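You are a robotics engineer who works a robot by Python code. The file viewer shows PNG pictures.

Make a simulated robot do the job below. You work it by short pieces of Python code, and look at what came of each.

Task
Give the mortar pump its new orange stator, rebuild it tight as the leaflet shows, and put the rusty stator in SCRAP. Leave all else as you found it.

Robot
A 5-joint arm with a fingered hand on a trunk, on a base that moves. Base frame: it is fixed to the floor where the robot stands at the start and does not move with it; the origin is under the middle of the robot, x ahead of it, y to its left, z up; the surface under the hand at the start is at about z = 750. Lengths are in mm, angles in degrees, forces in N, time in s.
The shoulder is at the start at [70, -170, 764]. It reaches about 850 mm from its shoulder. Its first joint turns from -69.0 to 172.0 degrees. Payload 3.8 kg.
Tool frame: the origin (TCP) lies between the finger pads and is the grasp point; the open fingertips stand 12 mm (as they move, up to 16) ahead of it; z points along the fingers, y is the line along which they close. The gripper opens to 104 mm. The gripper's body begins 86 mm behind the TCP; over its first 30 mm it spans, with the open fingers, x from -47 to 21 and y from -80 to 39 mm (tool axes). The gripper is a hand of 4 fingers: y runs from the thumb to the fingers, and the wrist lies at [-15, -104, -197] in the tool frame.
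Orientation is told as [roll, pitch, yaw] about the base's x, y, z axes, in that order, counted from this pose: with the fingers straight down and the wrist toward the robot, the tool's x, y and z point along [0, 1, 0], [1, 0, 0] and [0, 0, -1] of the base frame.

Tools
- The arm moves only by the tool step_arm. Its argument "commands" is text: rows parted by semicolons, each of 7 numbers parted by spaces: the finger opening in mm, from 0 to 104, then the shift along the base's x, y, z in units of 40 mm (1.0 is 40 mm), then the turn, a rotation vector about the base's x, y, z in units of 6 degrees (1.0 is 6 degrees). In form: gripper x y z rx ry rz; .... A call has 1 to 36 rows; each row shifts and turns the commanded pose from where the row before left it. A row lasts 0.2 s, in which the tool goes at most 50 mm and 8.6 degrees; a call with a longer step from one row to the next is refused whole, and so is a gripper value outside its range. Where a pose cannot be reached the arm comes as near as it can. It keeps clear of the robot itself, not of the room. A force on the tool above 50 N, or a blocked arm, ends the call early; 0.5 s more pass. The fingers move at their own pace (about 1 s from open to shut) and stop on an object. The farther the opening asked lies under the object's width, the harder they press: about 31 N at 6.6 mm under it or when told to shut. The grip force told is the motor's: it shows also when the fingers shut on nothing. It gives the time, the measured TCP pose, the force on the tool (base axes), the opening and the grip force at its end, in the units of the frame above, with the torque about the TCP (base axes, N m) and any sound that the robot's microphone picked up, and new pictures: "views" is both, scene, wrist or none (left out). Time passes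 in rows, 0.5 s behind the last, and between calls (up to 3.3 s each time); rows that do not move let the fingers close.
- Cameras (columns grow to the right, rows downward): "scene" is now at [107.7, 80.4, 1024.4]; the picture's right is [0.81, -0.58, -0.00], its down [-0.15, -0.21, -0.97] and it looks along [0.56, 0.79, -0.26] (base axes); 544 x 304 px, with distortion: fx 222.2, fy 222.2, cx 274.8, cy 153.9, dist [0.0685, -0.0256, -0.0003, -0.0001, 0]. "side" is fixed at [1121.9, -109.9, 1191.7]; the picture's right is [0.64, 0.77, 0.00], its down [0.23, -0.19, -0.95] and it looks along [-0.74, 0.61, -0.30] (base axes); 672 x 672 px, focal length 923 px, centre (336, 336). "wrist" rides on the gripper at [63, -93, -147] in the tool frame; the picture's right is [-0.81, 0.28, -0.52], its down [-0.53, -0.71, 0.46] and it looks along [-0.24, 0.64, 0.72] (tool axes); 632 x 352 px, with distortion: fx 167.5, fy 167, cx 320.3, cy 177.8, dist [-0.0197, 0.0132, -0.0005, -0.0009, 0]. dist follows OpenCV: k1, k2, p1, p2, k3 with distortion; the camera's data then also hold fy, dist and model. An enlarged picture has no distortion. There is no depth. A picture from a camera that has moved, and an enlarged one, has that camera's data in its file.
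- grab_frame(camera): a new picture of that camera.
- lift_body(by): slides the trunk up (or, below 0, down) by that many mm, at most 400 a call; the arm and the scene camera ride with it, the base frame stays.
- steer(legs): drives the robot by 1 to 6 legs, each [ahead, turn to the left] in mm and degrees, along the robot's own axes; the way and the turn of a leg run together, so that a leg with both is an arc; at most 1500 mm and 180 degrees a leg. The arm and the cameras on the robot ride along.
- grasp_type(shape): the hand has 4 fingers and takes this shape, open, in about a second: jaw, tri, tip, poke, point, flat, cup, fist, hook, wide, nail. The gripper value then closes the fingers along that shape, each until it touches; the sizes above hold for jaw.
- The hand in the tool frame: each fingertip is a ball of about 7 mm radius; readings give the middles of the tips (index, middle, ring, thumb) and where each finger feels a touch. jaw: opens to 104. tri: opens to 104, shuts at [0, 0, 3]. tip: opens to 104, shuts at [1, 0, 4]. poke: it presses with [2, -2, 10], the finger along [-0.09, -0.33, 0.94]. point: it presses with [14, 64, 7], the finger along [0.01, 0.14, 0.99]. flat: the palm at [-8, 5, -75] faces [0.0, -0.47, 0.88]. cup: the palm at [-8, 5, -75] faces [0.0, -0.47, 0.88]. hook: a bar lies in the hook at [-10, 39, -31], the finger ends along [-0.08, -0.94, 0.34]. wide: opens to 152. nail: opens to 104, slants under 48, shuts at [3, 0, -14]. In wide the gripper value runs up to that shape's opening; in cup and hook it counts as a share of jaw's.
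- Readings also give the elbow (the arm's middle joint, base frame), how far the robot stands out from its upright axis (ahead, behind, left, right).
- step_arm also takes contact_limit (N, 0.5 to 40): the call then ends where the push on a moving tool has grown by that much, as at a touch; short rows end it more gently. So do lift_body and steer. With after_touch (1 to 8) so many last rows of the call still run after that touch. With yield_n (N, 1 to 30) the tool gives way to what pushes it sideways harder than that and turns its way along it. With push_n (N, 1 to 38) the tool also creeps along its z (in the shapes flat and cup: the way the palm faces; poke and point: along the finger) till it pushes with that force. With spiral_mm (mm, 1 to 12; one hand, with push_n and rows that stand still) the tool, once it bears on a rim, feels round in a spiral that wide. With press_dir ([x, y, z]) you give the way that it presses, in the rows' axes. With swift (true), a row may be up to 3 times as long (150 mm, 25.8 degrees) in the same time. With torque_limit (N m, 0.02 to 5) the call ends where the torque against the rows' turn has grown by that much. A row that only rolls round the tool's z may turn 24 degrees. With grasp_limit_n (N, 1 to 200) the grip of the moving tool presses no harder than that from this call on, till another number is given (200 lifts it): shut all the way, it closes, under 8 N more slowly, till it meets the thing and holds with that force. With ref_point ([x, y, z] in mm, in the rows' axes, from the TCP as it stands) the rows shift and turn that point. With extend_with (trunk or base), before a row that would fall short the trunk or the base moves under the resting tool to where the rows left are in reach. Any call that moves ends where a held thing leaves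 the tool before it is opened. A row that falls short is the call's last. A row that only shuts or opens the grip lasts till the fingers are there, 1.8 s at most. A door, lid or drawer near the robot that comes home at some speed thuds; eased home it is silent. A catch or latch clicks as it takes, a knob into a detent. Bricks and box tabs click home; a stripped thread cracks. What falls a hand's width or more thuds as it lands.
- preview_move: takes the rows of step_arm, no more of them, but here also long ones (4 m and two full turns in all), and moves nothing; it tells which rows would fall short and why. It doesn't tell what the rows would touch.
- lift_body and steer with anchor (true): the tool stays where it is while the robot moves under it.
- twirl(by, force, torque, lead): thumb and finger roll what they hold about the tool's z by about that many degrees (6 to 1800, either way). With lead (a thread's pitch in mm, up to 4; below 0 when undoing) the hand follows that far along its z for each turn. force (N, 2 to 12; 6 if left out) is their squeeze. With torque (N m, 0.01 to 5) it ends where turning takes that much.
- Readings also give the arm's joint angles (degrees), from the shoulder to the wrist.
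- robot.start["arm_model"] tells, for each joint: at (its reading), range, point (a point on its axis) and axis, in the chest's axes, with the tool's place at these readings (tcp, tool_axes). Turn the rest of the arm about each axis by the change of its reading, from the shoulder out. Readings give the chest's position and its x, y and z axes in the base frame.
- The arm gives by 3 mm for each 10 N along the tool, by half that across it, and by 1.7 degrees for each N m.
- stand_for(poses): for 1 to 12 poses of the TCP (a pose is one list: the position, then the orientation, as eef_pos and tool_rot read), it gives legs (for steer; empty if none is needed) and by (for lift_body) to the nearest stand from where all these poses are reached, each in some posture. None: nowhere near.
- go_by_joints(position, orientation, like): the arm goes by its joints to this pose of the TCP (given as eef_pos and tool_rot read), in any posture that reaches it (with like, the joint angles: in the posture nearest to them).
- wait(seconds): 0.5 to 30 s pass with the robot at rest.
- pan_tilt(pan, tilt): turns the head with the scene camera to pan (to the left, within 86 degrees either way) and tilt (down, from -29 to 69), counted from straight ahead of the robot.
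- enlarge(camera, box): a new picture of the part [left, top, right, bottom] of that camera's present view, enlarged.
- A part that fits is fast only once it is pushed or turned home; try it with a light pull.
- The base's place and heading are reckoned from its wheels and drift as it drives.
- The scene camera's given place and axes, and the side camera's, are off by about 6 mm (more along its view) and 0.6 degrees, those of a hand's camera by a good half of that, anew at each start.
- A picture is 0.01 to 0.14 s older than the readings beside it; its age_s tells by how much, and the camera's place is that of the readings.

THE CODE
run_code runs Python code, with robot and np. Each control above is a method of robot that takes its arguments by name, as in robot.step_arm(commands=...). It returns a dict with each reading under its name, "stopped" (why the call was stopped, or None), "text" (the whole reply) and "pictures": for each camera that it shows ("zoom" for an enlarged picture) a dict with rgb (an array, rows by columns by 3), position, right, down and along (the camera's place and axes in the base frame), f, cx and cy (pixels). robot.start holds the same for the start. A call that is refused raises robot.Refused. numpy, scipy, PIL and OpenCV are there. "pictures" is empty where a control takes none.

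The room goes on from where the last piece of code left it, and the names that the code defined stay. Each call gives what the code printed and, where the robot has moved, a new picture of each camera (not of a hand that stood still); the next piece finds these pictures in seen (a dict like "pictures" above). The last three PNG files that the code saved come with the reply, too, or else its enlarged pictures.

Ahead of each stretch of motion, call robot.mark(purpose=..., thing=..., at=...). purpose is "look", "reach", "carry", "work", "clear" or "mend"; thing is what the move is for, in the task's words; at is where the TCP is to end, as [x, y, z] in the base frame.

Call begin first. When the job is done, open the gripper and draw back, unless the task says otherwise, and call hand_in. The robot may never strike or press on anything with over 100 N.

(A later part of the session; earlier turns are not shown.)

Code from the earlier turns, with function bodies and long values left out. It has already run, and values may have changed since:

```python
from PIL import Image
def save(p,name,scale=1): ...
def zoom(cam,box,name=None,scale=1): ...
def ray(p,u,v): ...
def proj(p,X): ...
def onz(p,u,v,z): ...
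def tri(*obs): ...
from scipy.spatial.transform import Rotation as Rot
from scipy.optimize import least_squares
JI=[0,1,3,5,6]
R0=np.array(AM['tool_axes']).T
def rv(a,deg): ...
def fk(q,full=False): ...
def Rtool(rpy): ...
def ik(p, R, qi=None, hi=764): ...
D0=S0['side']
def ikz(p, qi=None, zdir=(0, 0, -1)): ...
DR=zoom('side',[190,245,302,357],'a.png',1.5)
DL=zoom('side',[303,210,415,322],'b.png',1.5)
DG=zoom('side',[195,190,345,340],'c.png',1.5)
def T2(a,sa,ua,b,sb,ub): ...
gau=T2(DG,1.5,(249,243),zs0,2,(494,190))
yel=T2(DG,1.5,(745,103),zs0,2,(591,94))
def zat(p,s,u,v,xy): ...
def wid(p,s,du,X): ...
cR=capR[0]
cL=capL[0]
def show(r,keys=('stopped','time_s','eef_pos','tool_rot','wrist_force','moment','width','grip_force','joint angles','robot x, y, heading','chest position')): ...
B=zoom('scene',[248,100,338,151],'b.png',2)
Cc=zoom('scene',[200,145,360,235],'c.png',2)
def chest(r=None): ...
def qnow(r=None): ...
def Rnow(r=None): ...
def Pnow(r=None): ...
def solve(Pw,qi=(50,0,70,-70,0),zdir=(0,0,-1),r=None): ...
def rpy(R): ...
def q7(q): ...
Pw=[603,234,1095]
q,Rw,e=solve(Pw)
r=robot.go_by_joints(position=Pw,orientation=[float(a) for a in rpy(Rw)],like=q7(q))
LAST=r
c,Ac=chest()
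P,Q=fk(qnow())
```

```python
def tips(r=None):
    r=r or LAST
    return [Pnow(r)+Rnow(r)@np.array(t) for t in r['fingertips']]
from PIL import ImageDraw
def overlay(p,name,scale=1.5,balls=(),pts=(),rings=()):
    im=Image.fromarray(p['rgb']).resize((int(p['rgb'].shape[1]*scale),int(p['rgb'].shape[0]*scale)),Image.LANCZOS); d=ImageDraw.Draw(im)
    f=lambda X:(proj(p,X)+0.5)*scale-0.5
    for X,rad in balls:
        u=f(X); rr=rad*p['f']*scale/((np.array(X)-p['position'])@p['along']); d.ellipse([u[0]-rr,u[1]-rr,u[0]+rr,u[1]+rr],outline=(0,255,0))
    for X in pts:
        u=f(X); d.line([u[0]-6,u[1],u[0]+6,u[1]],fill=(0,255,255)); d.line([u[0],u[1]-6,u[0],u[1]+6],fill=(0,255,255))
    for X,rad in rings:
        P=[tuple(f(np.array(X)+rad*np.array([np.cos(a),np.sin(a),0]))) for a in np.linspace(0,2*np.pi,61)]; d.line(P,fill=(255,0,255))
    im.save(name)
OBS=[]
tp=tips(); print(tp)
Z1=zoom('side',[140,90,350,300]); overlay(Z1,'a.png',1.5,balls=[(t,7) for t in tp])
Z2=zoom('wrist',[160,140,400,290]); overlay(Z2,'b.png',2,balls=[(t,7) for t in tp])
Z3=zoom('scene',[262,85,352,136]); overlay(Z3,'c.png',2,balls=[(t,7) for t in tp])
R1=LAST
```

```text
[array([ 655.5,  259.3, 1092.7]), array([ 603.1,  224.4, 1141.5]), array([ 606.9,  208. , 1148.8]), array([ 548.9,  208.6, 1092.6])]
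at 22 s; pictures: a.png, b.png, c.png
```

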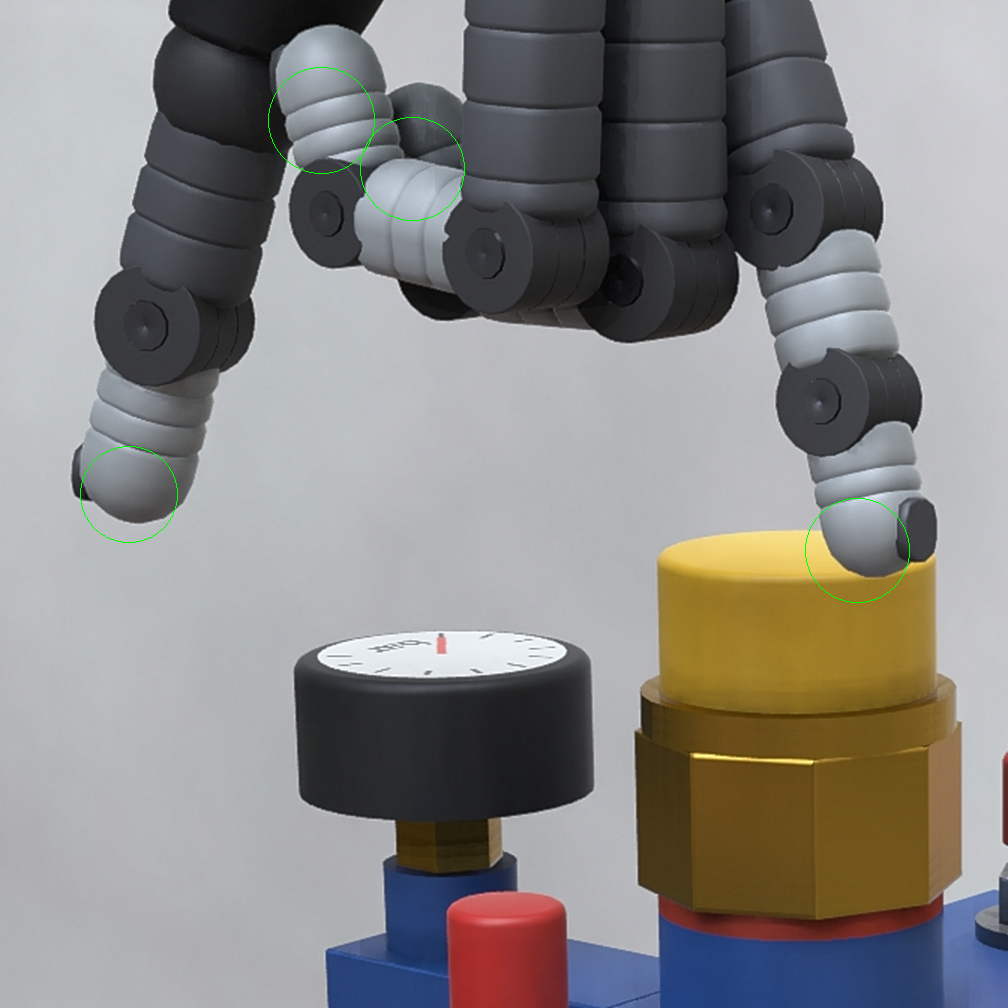

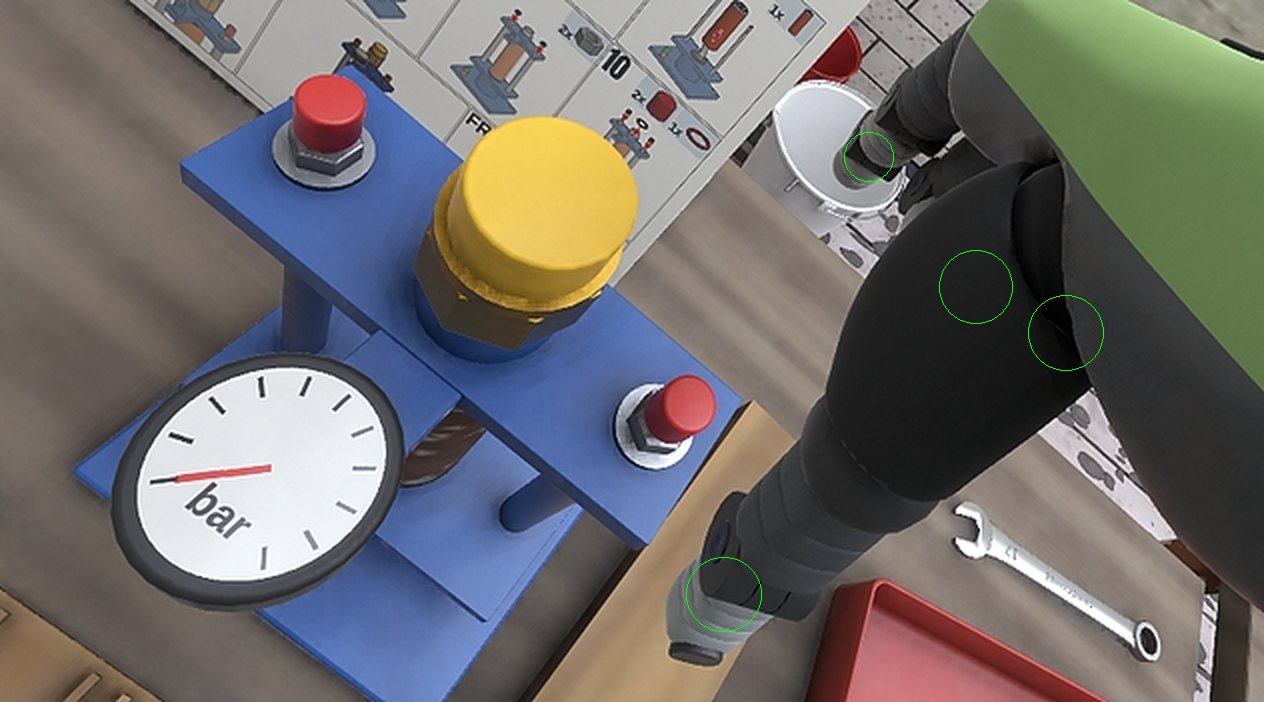

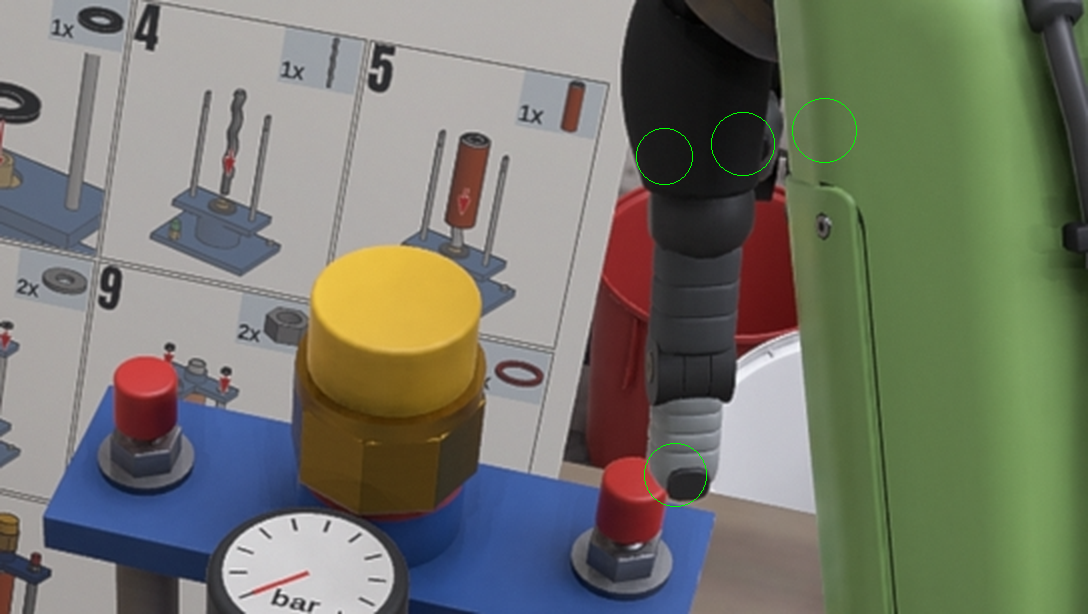

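```python
def shifted(p,dr,dd):
    q=dict(p); q['position']=np.array(p['position'])-dr*np.array(p['right'])-dd*np.array(p['down']); return q
sR=shifted(DR,1.8,-3.6); sL=shifted(DL,1.8,-3.6); hB=shifted(Z3,2,-2.2)
print(T2(sR,1.5,(499,303),hB,2,(632,478)),T2(sL,1.5,(509,335),hB,2,(146,377)))
print(T2(sR,1.5,(499,303),Z2,2,(687,402)),T2(sL,1.5,(509,335),Z2,2,(329,100)))
CMD={'P':np.array(Pw,float),'R':Rw,'g':104}
def rows_from(poses,P=None,R=None):
    P=CMD['P'] if P is None else P; R=CMD['R'] if R is None else R; out=[]
    for Pn,Rn,g in poses:
        d=(Pn-P)/40; w=np.degrees(Rot.from_matrix(Rn@R.T).as_rotvec())/6
        out.append(f'{g:.2f} '+' '.join(f'{v:.5f}' for v in np.r_[d,w])); P,R=Pn,Rn
    return '; '.join(out)
def plan(way,g=None,step=30,ease=True,zdir=(0,0,-1),gfrac=1.0,round_=0):
    pts=[CMD['P']]+[np.array(w,float) for w in way]
    if round_:
        new=[pts[0]]
        for a,b,c_ in zip(pts[:-2],pts[1:-1],pts[2:]):
            la=np.linalg.norm(b-a); lc=np.linalg.norm(c_-b); rr=min(round_,la/2,lc/2)
            p0=b+(a-b)/la*rr; p2=b+(c_-b)/lc*rr
            new+=[(1-t)**2*p0+2*t*(1-t)*b+t*t*p2 for t in np.linspace(0,1,7)]
        pts=new+[pts[-1]]
    pts=np.array(pts); s=np.r_[0,np.cumsum(np.linalg.norm(np.diff(pts,axis=0),axis=1)+1e-9)]; L=s[-1]
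    if ease:
        n=max(1,int(np.ceil(L/step*1.35))); t=np.linspace(0,1,n+1)[1:]; ss=L*(t-0.35*np.sin(2*np.pi*t)/(2*np.pi)*(2 if n>5 else 1)*0.9)
    else:
        n=max(1,int(np.ceil(L/step))); ss=L*np.linspace(0,1,n+1)[1:]
    g0=CMD['g']; g1=g0 if g is None else g; poses=[]; q=qnow()
    for i,si in enumerate(ss):
        Pn=np.array([np.interp(si,s,pts[:,k]) for k in range(3)])
        q,Rn,e=solve(Pn,q,zdir)
        if e>0.5: raise Exception(f'unreachable {Pn} {q} {e}')
        poses.append((Pn,Rn,g1))
    return poses
def run(poses,views='none',**kw):
    global LAST
    r=robot.step_arm(commands=rows_from(poses),views=views,**kw); LAST=r
    if r['stopped']: CMD.update(P=Pnow(r),R=Rnow(r),g=poses[-1][2])
    else: CMD.update(P=poses[-1][0],R=poses[-1][1],g=poses[-1][2])
    brief(r); return r
KNOWN={'stopped','text','pictures','time_s','eef_pos','tool_rot','wrist_force','moment','width','grip_force','shape','fingertips','joint angles','elbow','trunk travel left (down, up)','robot x, y, heading','stands out','chest position','chest axes','head pan, tilt'}
def brief(r):
    print('t',r['time_s'],'stop:',r['stopped'],'P',r['eef_pos'],'rot',r['tool_rot'],'F',r['wrist_force'],'M',r['moment'],'w',r['width'],'gf',r['grip_force'],'tips',r['fingertips'][0],r['fingertips'][3],{k:v for k,v in r.items() if k not in KNOWN})
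def hold(g,n=1): return [(CMD['P'],CMD['R'],g)]*n
def prev(poses): print(robot.preview_move(commands=rows_from(poses))['text'])
ps=plan([[602.5,233,1048]],g=34,step=12); prev(ps)
```

```text
(array([ 600.9,  236. , 1033.6]), [1.0, 1.0]) (array([ 572.4,  363.9, 1032.8]), [0.4, 0.4])
(array([ 596.9,  236.6, 1031.9]), [1.0, 1.0]) (array([ 568.6,  364.2, 1030.8]), [3.1, 3.1])
every row is in reach
fingertips at the last pose, as now bent (base frame): [[655.0, 258.0, 1046.0], [603.0, 223.0, 1095.0], [607.0, 207.0, 1103.0], [548.0, 207.0, 1046.0]]
at 24 s; pictures: scene, wrist, side
```

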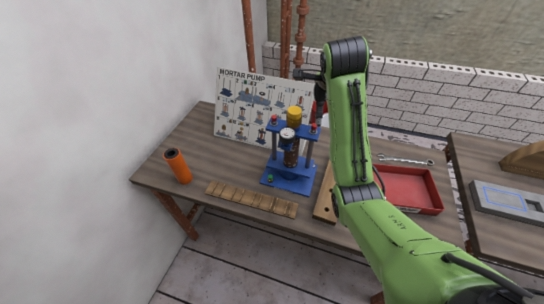

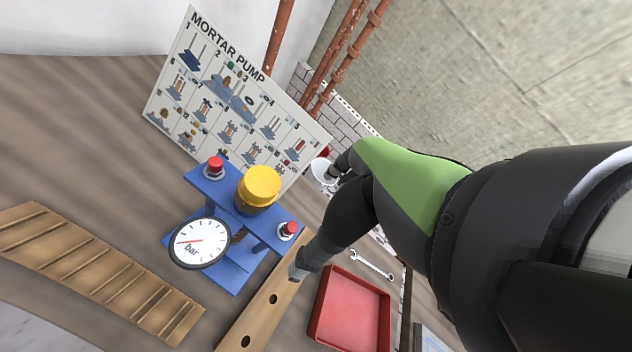

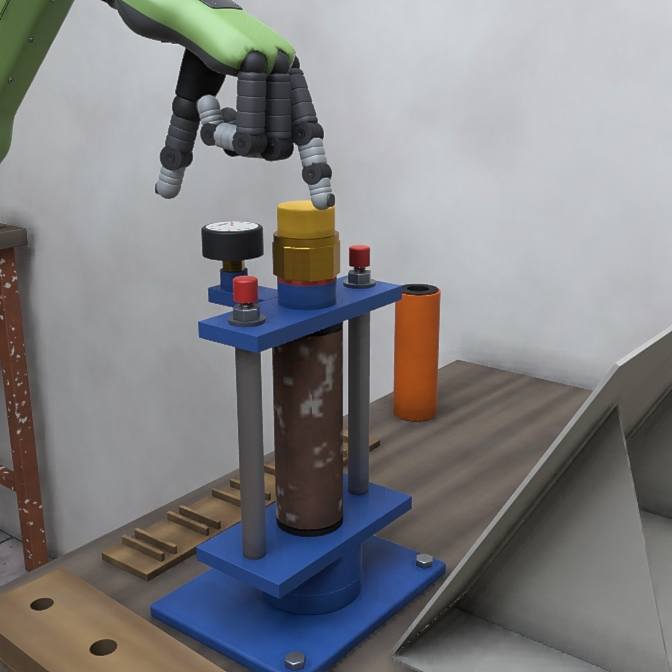

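```python
r=run(plan([[600.5,236,1042]],g=34,step=12))
tp=tips()
Z1=zoom('side',[185,225,297,337]); overlay(Z1,'a.png',1.5,balls=[(t,7) for t in tp])
Z2=zoom('wrist',[250,165,356,224]); overlay(Z2,'b.png',2,balls=[(t,7) for t in tp],pts=[Pnow()])
Z3=zoom('scene',[262,95,352,146]); overlay(Z3,'c.png',2,balls=[(t,7) for t in tp],pts=[Pnow()])
R2=LAST
```

```text
t 27.7 stop: None P [599.7, 236.0, 1043.3] rot [0.0, 0.0, 26.0] F [-0.7, 0.4, -0.3] M [-0.02, 0.0, -0.02] w 35.0 gf 0.2 tips [0.1, 21.3, 2.5] [-0.5, -25.4, 3.5] {"joints allow a turn about the tool's z of": [0.0, 0.0]}
at 28 s; pictures: scene, wrist, side, a.png, b.png, c.png
```

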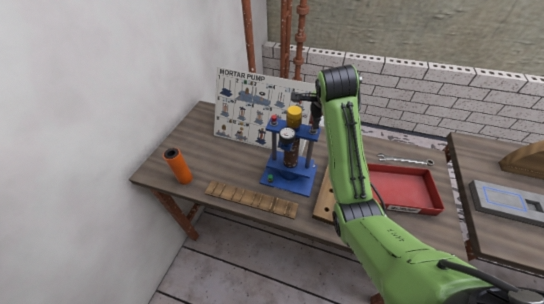

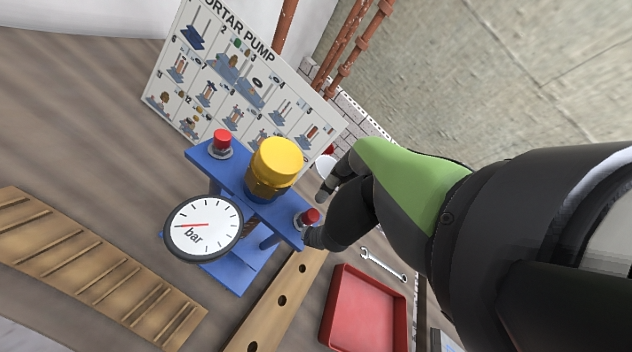

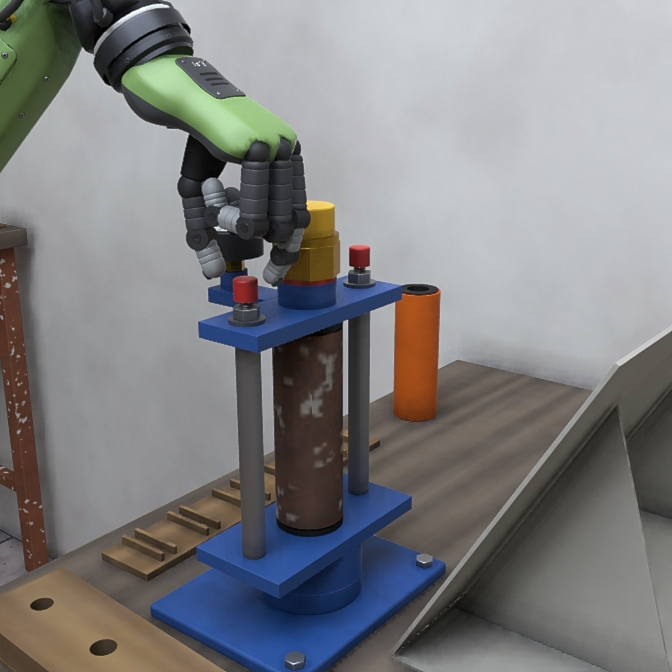

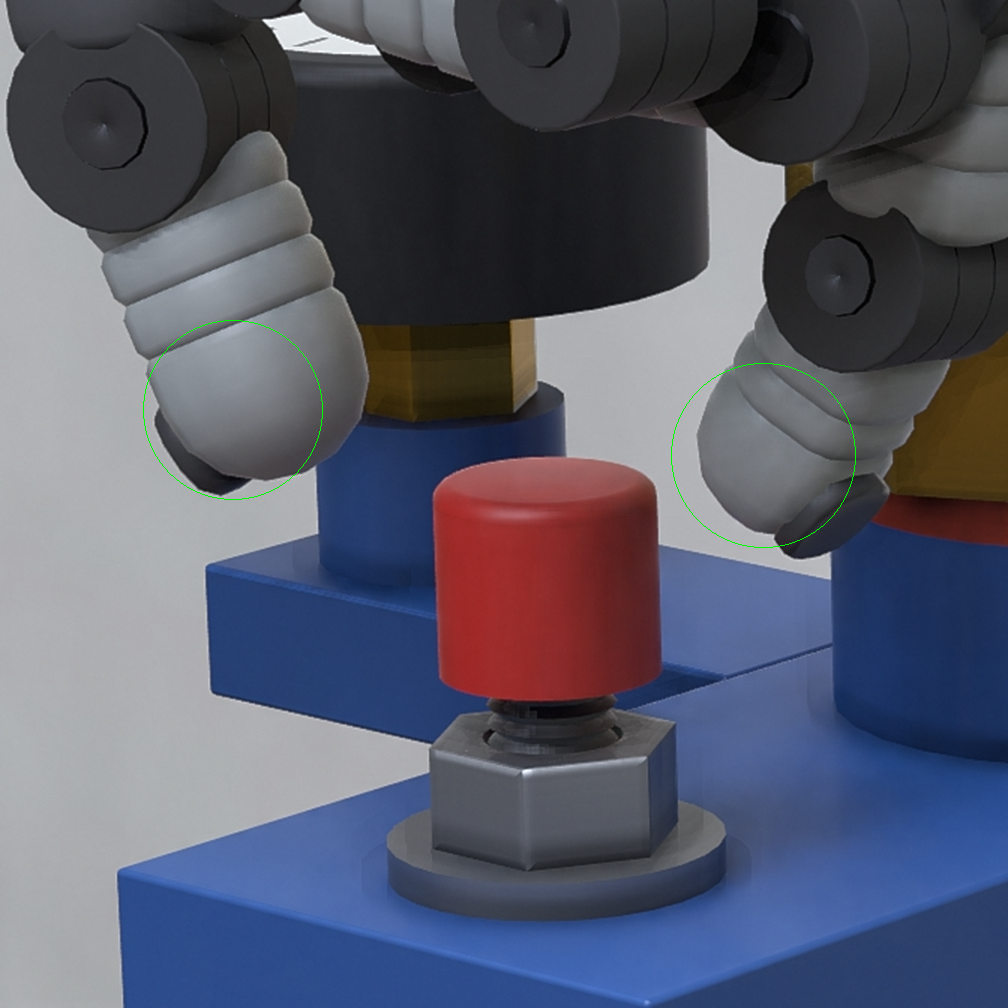

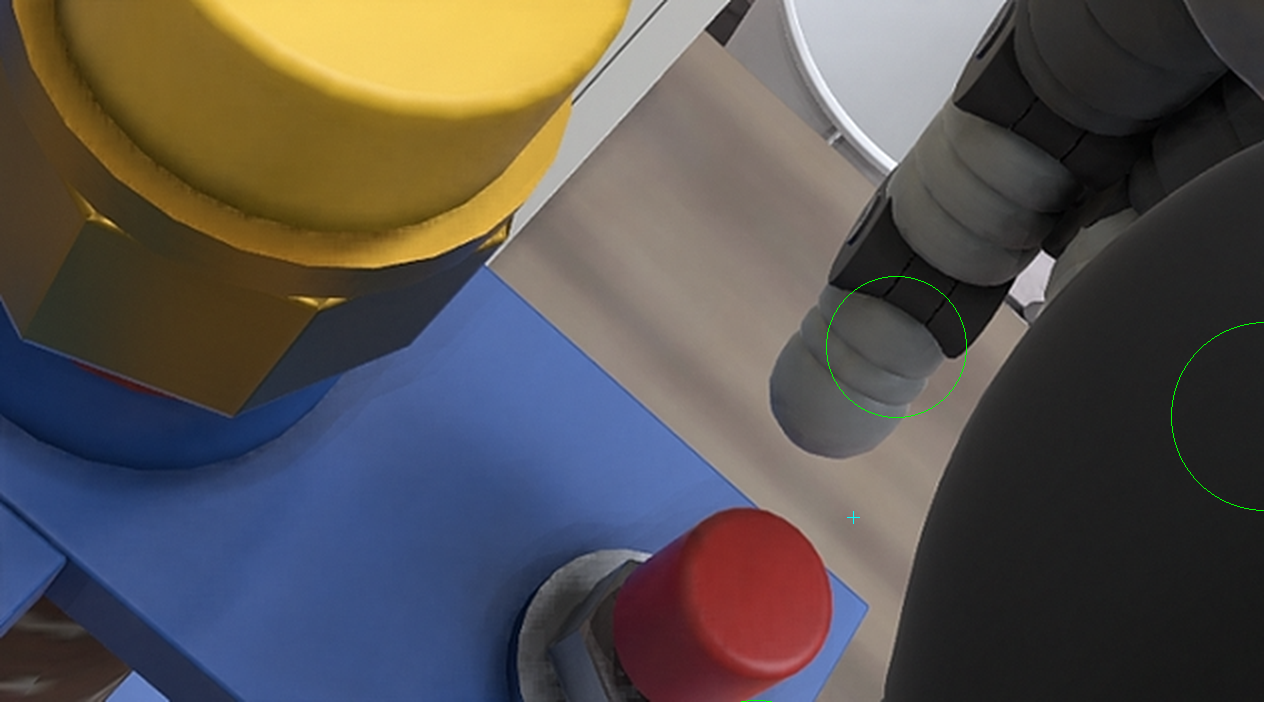

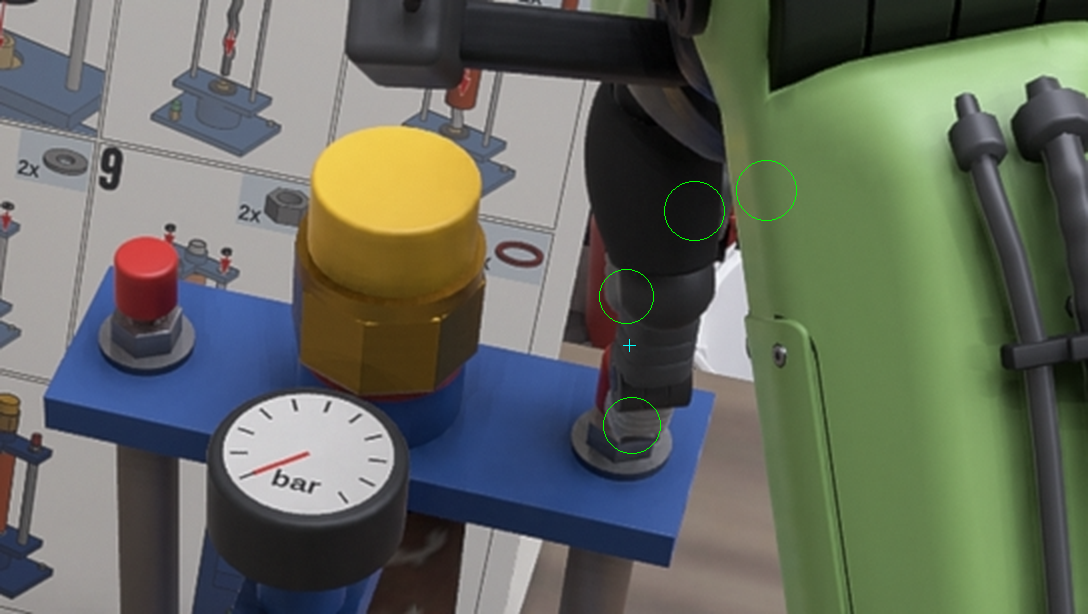

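```python
ZL=[]
def zoom(cam,box,name=None,scale=1):
    r=robot.enlarge(camera=cam,box=box); z=r['pictures']['zoom']; z['cam']=cam; z['read']=LAST; ZL.append(z)
    if name: save(z,name,scale)
    return z
for z,cam in ((Z1,'side'),(Z2,'wrist'),(Z3,'scene')): z['cam']=cam; z['read']=R2
V2=dict(side=Z1,wrist=Z2,scene=Z3,wide=zoom('wrist',[160,120,400,270]))
CMD.update(P=Pnow(),R=Rnow())
r=run(plan([[599,236.3,1031]],g=30,step=6))
r=run(hold(0),grasp_limit_n=20)
print(r['text'])
tp=tips()
Z1=zoom('side',[185,225,297,337]); overlay(Z1,'a.png',1.5,balls=[(t,7) for t in tp])
Z2=zoom('wrist',[260,180,366,239]); overlay(Z2,'b.png',2,balls=[(t,7) for t in tp],pts=[Pnow()])
```

```text
t 28.8 stop: None P [599.9, 236.1, 1030.4] rot [-0.1, -0.2, 26.8] F [0.4, 0.1, 0.5] M [-0.03, 0.01, -0.02] w 26.7 gf 0.0 tips [0.8, 22.1, 4.4] [-0.2, -23.1, 3.2] {"joints allow a turn about the tool's z of": [0.0, 0.0]}
t 30.3 stop: None P [599.5, 238.4, 1028.8] rot [-0.1, -0.2, 26.8] F [1.5, 5.2, 1.4] M [0.08, -0.02, -0.01] w 7.9 gf 20.2 tips [1.4, 9.4, 4.9] [2.8, -11.4, 2.1] {'mean force': [0.74, 1.09, 0.31], 'touch': [[-0.7, 7.1, 4.7], None, None, [-0.2, -7.9, 2.6]], "joints allow a turn about the tool's z of": [0.0, 0.0]}
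time_s: 30.3
eef_pos: [599.5, 238.4, 1028.8]
tool_rot: [-0.1, -0.2, 26.8]
wrist_force: [1.5, 5.2, 1.4]
mean force: [0.74, 1.09, 0.31]
moment: [0.08, -0.02, -0.01]
width: 7.9
grip_force: 20.2
shape: tip
fingertips: [[1.4, 9.4, 4.9], [-9.1, -4.2, -53.2], [-24.9, -6.2, -61.0], [2.8, -11.4, 2.1]]
touch: [[-0.7, 7.1, 4.7], -, -, [-0.2, -7.9, 2.6]]
joint angles: [33.9, 9.9, 0.0, 103.8, 0.0, -101.6, 13.5]
elbow: [359.6, 29.2, 1037.7]
joints allow a turn about the tool's z of: [0.0, 0.0]
trunk travel left (down, up): [-751.0, 189.0]
robot x, y, heading: [1.1, -3.1, 43.2]
stands out: [643.0, 272.0, 309.0, 309.0]
chest position: [1.1, 0.8, 1298.4]
chest axes: [[0.7294, 0.6841, -0.0009], [-0.6841, 0.7294, -0.0002], [0.0005, 0.0008, 1.0]]
head pan, tilt: [-12.0, 50.0]
at 30 s; pictures: scene, wrist, side, a.png, b.png
```

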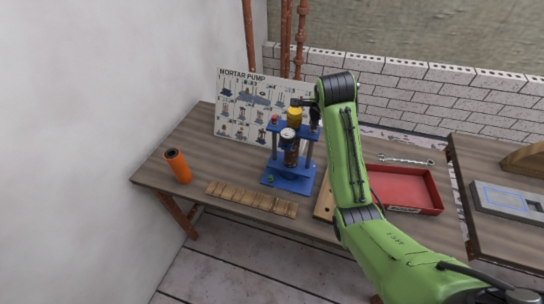

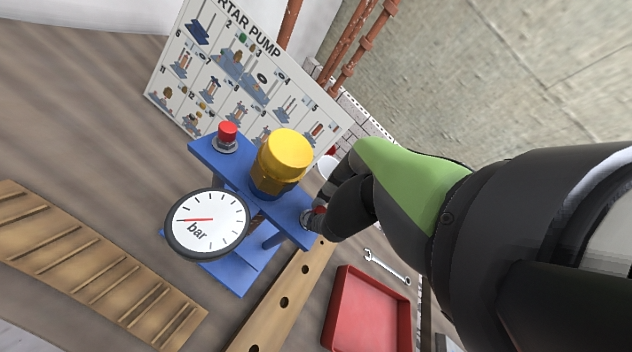

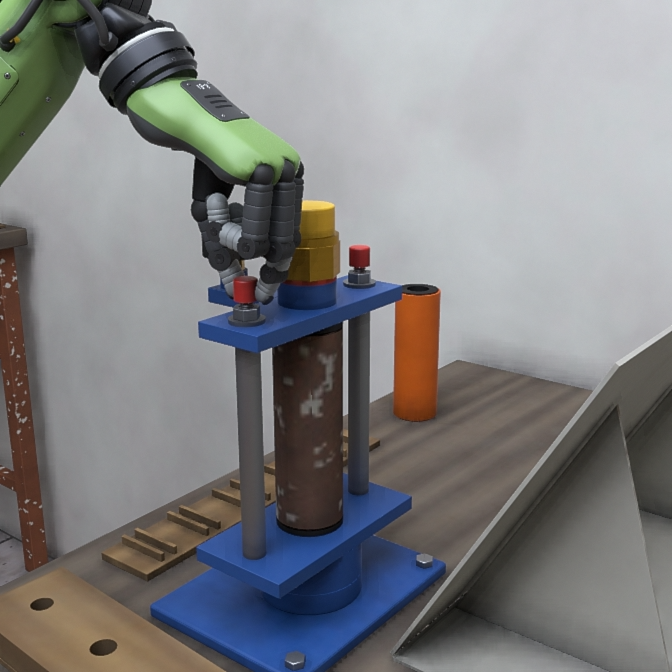

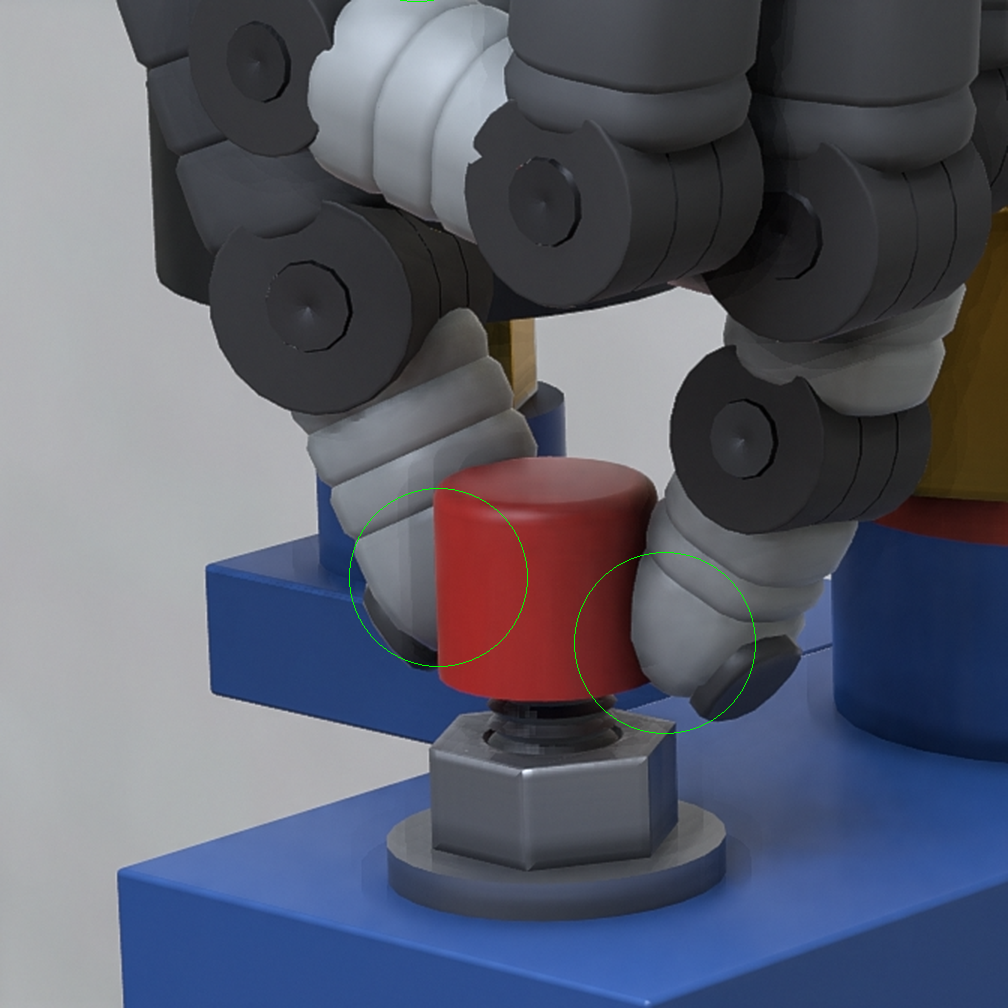

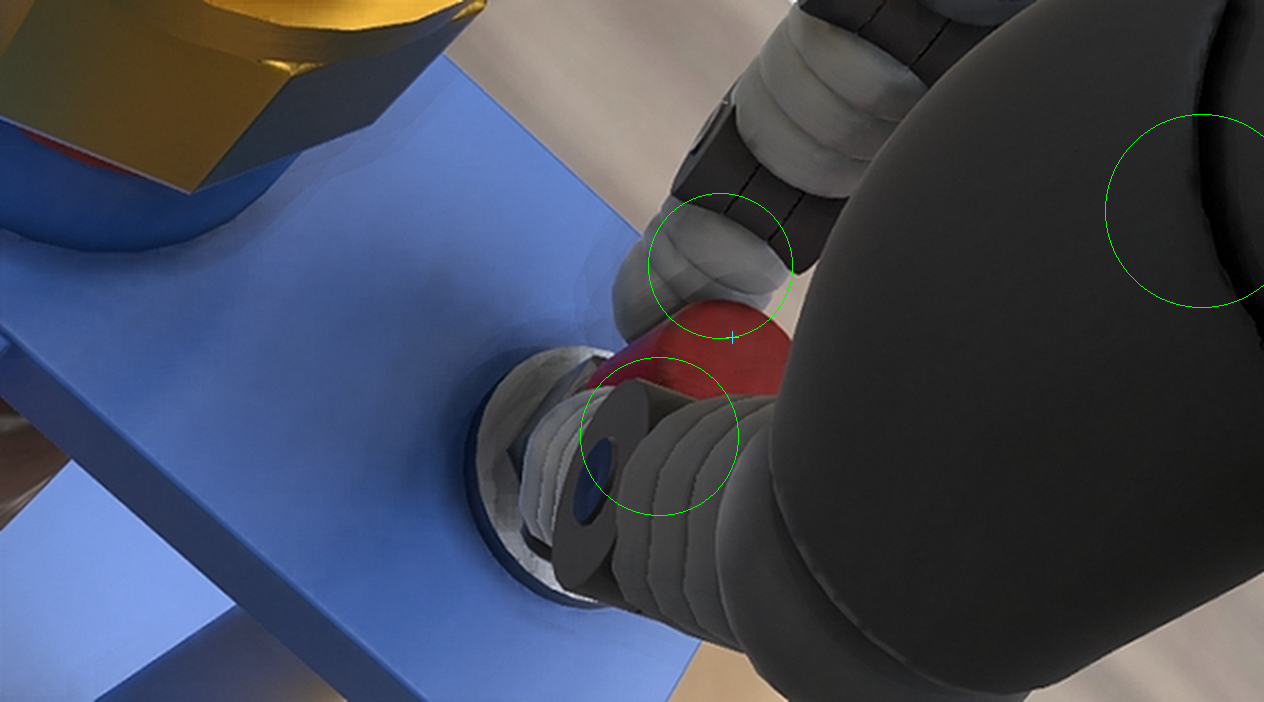

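```python
V3=dict(side=Z1,wrist=Z2)
Z3=zoom('scene',[262,95,352,146]); overlay(Z3,'a.png',2,balls=[(t,7) for t in tp],pts=[Pnow()]); V3['scene']=Z3
save(V2['wide'],'b.png',2)
V3['wide']=zoom('wrist',[160,120,400,270],'c.png',2)
```

```text
at 30 s; pictures: a.png, b.png, c.png
```

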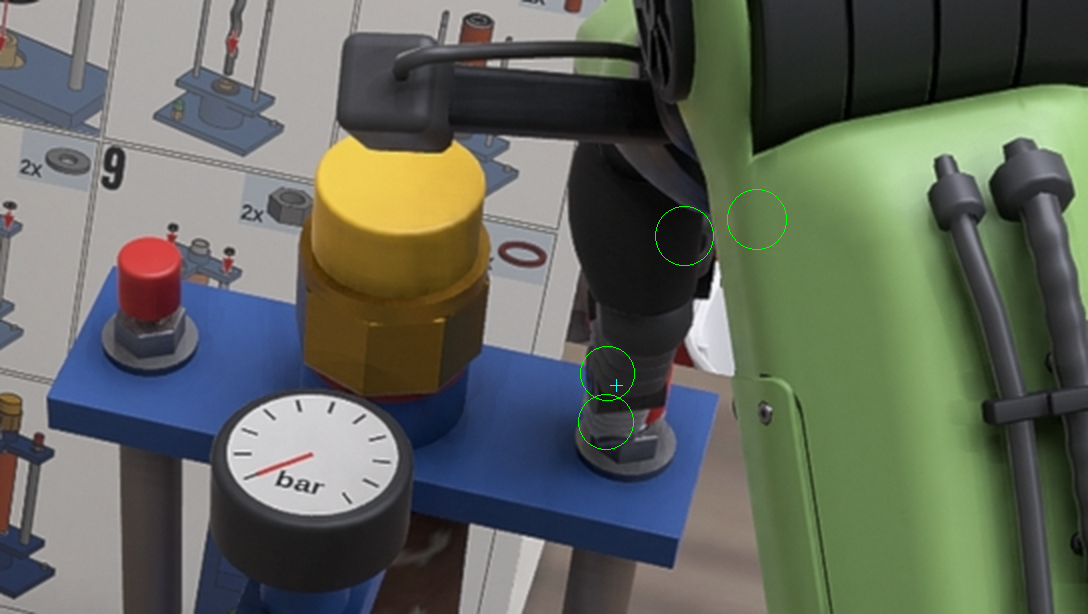

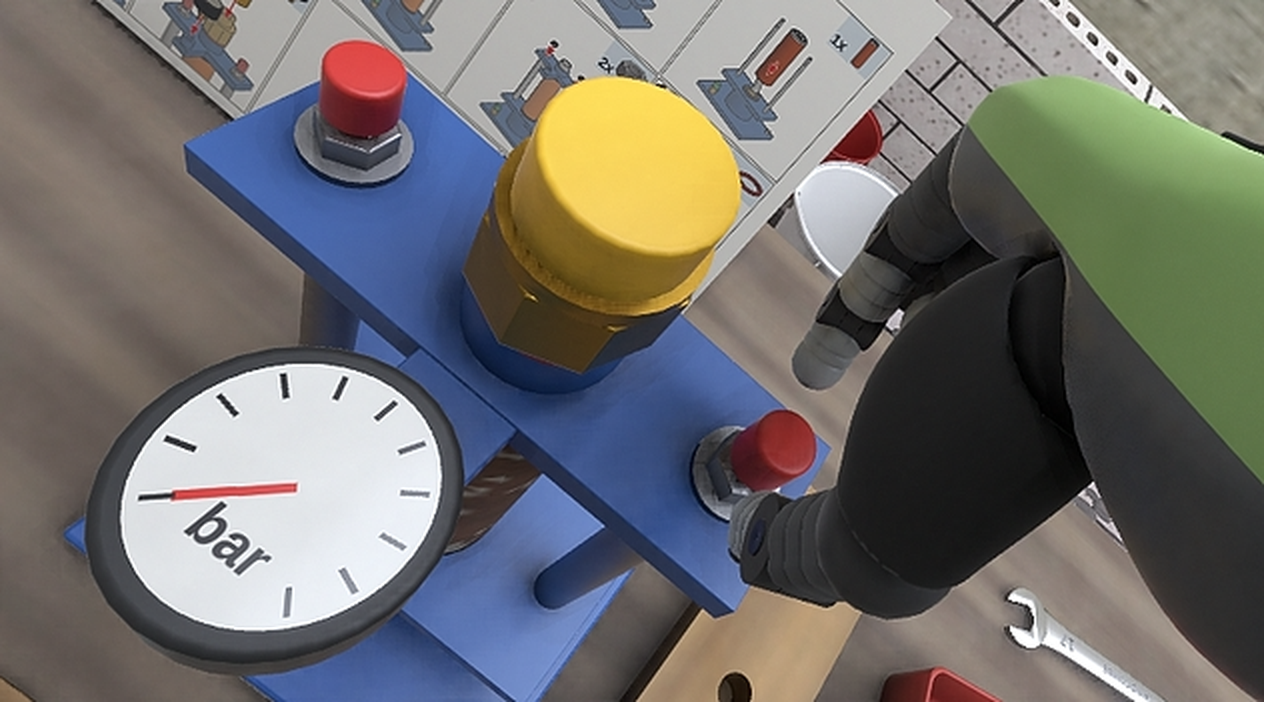

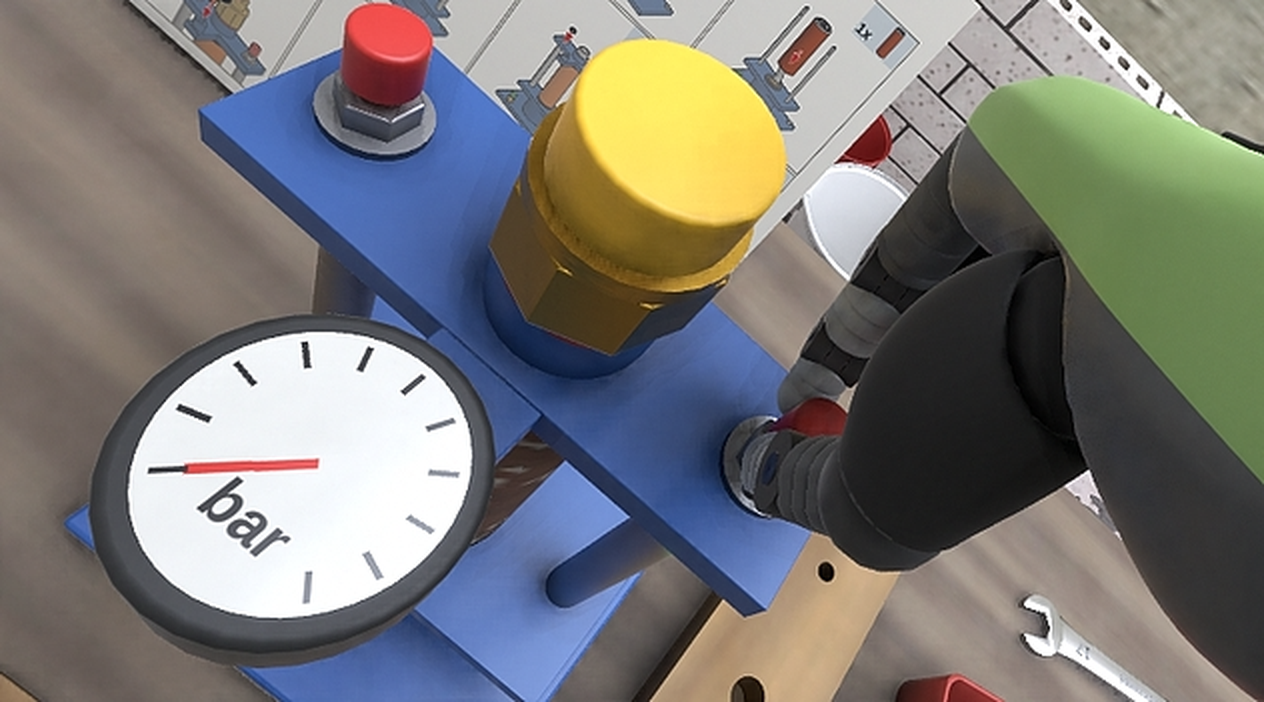

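```python
R3=LAST
def campose(p):
    return np.array(p['position'],float),np.array([p['right'],p['down'],p['along']],float).T
# wrist mount from the present picture
pc,Rc=campose(V3['wide']); MP=Rnow().T@(pc-Pnow()); MR=Rnow().T@Rc; print(MP)
tmp=zoom('wrist',[160,140,400,290])
V1w=dict(tmp); V1w['position']=Pnow(R1)+Rnow(R1)@MP; Rc1=Rnow(R1)@MR; V1w['right'],V1w['down'],V1w['along']=Rc1.T; V1w['read']=R1
for z in (DR,DL,DG): z['cam']='side'
B['cam']='scene'; Cc['cam']='scene'
def corr(p,x):
    pc,Rc=campose(p); q=dict(p); q['position']=pc+Rc@x[:3]; Rn=Rc@Rot.from_rotvec(np.radians(x[3:6])).as_matrix()
    q['right'],q['down'],q['along']=Rn.T; return q
FEAT=dict(capR=[600,235,1034],capL=[570,363,1034],gau=[512,283,1052],FR=[578,209,1004],BR=[631,221,1004],FL=[541,375,1004],BL=[595,387,1004],IR=[561,278,1004],IL=[554,310,1004])
O=[]
def add(p,s,sig=2.0,**kw):
    for k,uv in kw.items(): O.append((p,k,(np.array(uv,float)+0.5)/s-0.5,sig/s))
add(DR,1.5,3,capR=(499,303),FR=(73,692),BR=(603,823),IR=(680,497))
add(DL,1.5,3,capL=(509,335),FL=(396,589),BL=(893,682)); add(DG,1.5,3,gau=(248,241))
add(B,2,capR=(803,301),capL=(315,199),gau=(476,395),FL=(215,333),FR=(841,478),BR=(882,335),BL=(280,207))
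add(V1w,2,capR=(687,402),capL=(329,100),gau=(271,468),FL=(181,163),FR=(645,541),BR=(742,401),BL=(351,66),IR=(461,396),IL=(381,330))
add(V2['wide'],2,capL=(364,66),capR=(783,442),gau=(297,488),FL=(184,145),BR=(829,447),IR=(515,429),IL=(421,348))
add(V2['wrist'],2,4,capR=(758,586),BR=(868,606),IR=(67,557))
add(V3['wide'],2,capL=(388,32),gau=(319,463),FL=(199,109),FR=(765,609),IR=(541,413),IL=(441,327))
TO=[]
def addtip(p,s,X,uv,sig): TO.append((p,np.array(X),(np.array(uv,float)+0.5)/s-0.5,sig/s))
t2=tips(R2)
addtip(V2['side'],1.5,t2[0],(785,447),10); addtip(V2['side'],1.5,t2[3],(265,378),14)
addtip(V2['wrist'],2,t2[0],(835,393),8)
addtip(V2['scene'],2,t2[3],(641,425),6)
CI={'wrist':0,'scene':6,'side':12}
def bundle():
    names=list(FEAT); x0=np.r_[np.zeros(18),np.concatenate([FEAT[n] for n in names])]
    sg=np.r_[[3.5]*3,[.35]*3,[6]*3,[.6]*3,[10]*3,[1.0]*3]
    def res(x):
        out=[x[:18]/sg]; cache={}
        def cp(p):
            if id(p) not in cache: cache[id(p)]=corr(p,x[CI[p['cam']]:CI[p['cam']]+6])
            return cache[id(p)]
        for p,k,uv,s in O:
            i=18+3*names.index(k); out.append((proj(cp(p),x[i:i+3])-uv)/s)
        for p,X,uv,s in TO: out.append((proj(cp(p),X)-uv)/s)
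        return np.concatenate(out)
    s=least_squares(res,x0,loss='soft_l1'); x=s.x; cov=np.linalg.inv(s.jac.T@s.jac)
    global CAL; CAL={c:x[i:i+6] for c,i in CI.items()}
    for i,n in enumerate(names): FEAT[n]=x[18+3*i:21+3*i]; print(n,FEAT[n],np.sqrt(np.diag(cov))[18+3*i:21+3*i])
    with np.printoptions(precision=2): print(CAL)
    rr=res(x)[18:].reshape(-1,2)
    print('bad',[(o[0]['cam'],o[1] if isinstance(o[1],str) else 'tip',v) for o,v in zip(O+TO,rr) if np.linalg.norm(v)>1.8]); print('tips',rr[len(O):])
bundle()
def cal(p): return corr(p,CAL[p['cam']])
print('cap in tool now',Rnow().T@(FEAT['capR']-Pnow()))
```

```text
[  63.4  -93.9 -146.8]
capR [ 600.4  235.8 1035.7] [0.9 0.6 0.7]
capL [ 570.9  362.  1035.1] [1.2 1.1 1.1]
gau [ 513.   281.6 1053.1] [1.2 0.9 1.1]
FR [ 578.4  210.2 1004.7] [1.  0.7 0.9]
BR [ 632.1  222.6 1005. ] [0.9 0.7 0.8]
FL [ 540.1  374.6 1004.5] [1.3 1.3 1.5]
BL [ 593.6  387.2 1004.3] [1.4 1.3 1.3]
IR [ 561.9  278.  1004.8] [1.  0.8 1. ]
IL [ 555.2  306.4 1004.8] [2.3 1.9 6.1]
{'wrist': array([ 5.83, -4.45, -0.76,  0.06,  0.1 ,  0.26]), 'scene': array([ 0.77, -0.26,  2.61, -0.12, -0.14, -0.1 ]), 'side': array([ 4.09, -2.09, 15.07, -0.18, -0.64, -0.14])}
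bad [('wrist', 'capL', array([0., 2.]))]
tips [[ 0.3 -0.5]
 [-1.1  1.2]
 [ 0.1 -0.1]
 [-0.4 -0.7]]
cap in tool now [-2.8 -0.3 -6.8]
at 30 s; pictures: 081_zoom.png
```

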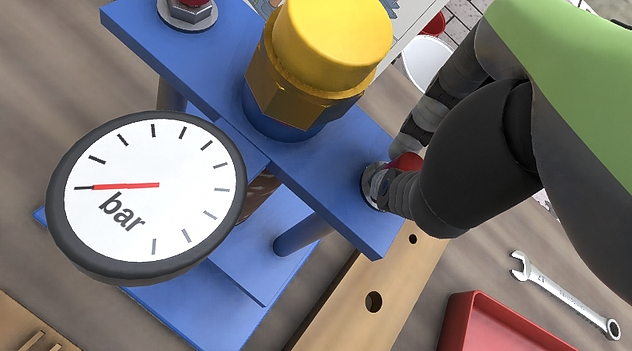

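```python
robot.mark(purpose='mend',thing='red cap on the right tie rod',at=[601,235,1031])
def nudge(d,g=None,n=1,**kw):
    # small shift of the commanded pose, yaw following the arm's surface
    _,Ra,_=solve(CMD['P'],qnow()); out=[]
    for i in range(1,n+1):
        Pn=CMD['P']+np.array(d,float)*i/n; _,Rb,e=solve(Pn,qnow()); out.append((Pn,Rb@Ra.T@CMD['R'],CMD['g'] if g is None else g))
    return out
r=run(hold(24)+nudge([1.1,-1.2,0.5],g=24)+[],grasp_limit_n=10)
r=run(hold(0),grasp_limit_n=10)
print('cap in tool',Rnow().T@(FEAT['capR']-Pnow()))
def look_side(X,name='a.png',half=56,scale=1.5,**kw):
    u=proj(corr(D0,CAL['side']),X); l=int(np.clip(round(u[0]-half),0,672-2*half)); t=int(np.clip(round(u[1]-half),0,672-2*half))
    z=zoom('side',[l,t,l+2*half,t+2*half]); 
    if name: overlay(cal(z),name,scale,**kw)
    return z
z=look_side(FEAT['capR'],balls=[(t,7) for t in tips()])
```

```text
t 32.2 stop: None P [601.7, 235.0, 1029.7] rot [-0.2, -0.1, 26.4] F [-0.1, -0.4, 0.2] M [-0.01, 0.01, 0.0] w 24.1 gf 0.1 tips [-0.4, 18.3, 3.0] [-0.2, -20.4, 3.4] {"joints allow a turn about the tool's z of": [0.0, 0.0]}
t 33.3 stop: None P [601.4, 234.9, 1029.6] rot [-0.2, -0.1, 26.4] F [-1.4, 0.4, -0.1] M [0.03, -0.02, 0.02] w 13.9 gf 6.1 tips [0.9, 12.9, 3.6] [0.0, -13.6, 3.0] {'mean force': [0.04, -0.19, 0.05], 'touch': [[0.2, 8.6, 4.0], None, None, [0.8, -8.0, 2.8]], "joints allow a turn about the tool's z of": [0.0, 0.0]}
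cap in tool [ 1.2 -0.4 -6.1]
at 33 s; pictures: scene, wrist, side, a.png
```

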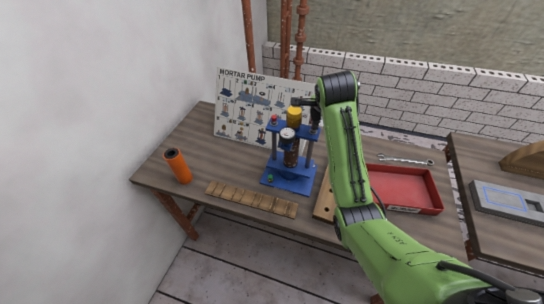

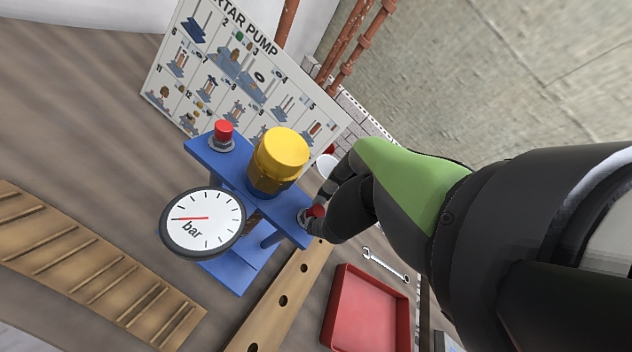

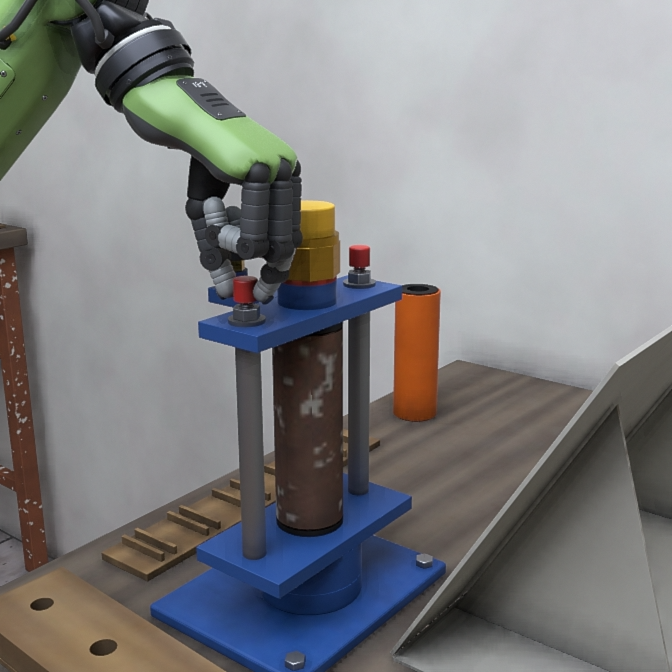

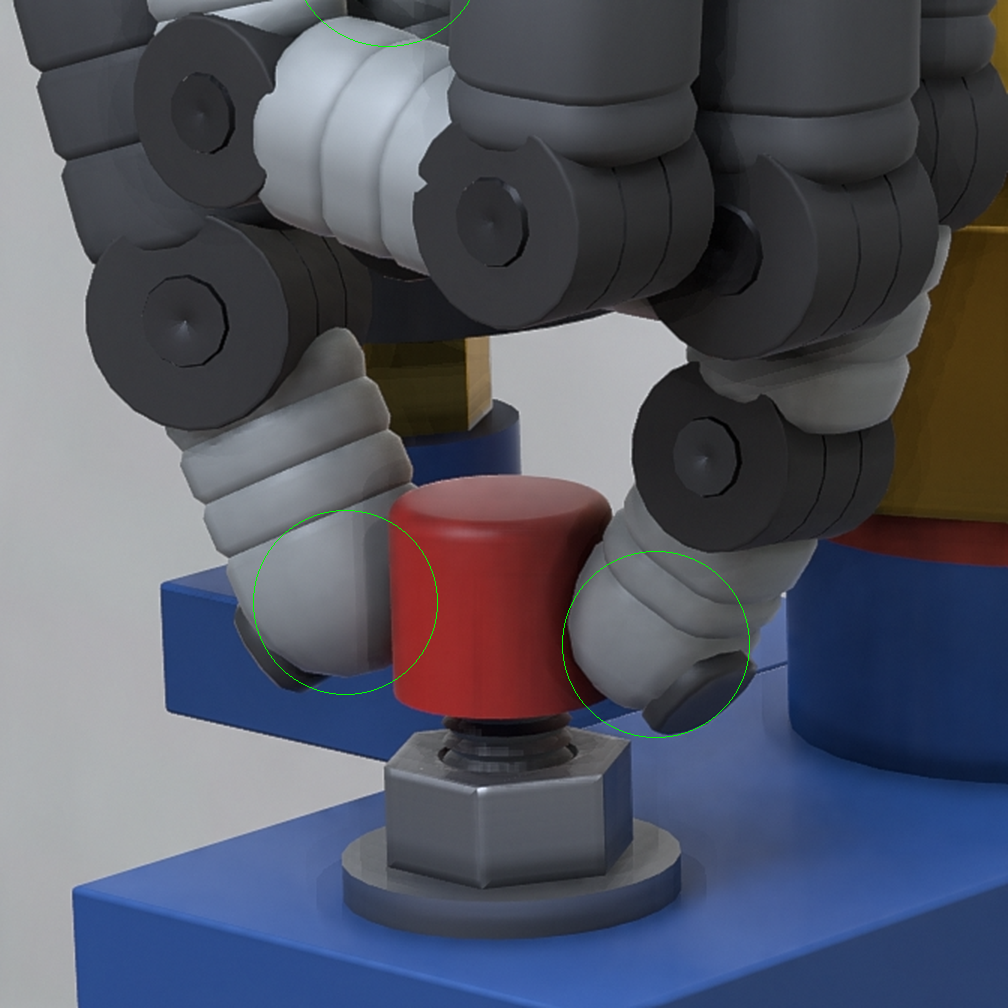

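```python
robot.mark(purpose='work',thing='red cap on the right tie rod',at=[601,235,1052])
GRASP={'capR':dict(P=Pnow(),R=Rnow(),cmd=CMD['P'].copy())}
r=run(hold(0)+nudge([0,0,5],n=4),grasp_limit_n=12)
z=look_side(FEAT['capR'],balls=[(t,7) for t in tips()])
```

```text
t 35.0 stop: None P [600.9, 236.1, 1034.5] rot [-0.2, -0.2, 26.4] F [0.0, -1.1, 0.0] M [0.02, 0.0, 0.0] w 10.6 gf 12.4 tips [1.2, 11.8, 4.3] [0.3, -13.0, 3.0] {'touch': [[1.1, 8.3, 4.1], None, None, [1.0, -7.7, 3.4]], "joints allow a turn about the tool's z of": [0.0, 0.0], 'heard': 'pop'}
at 35 s; pictures: scene, wrist, side, a.png
```

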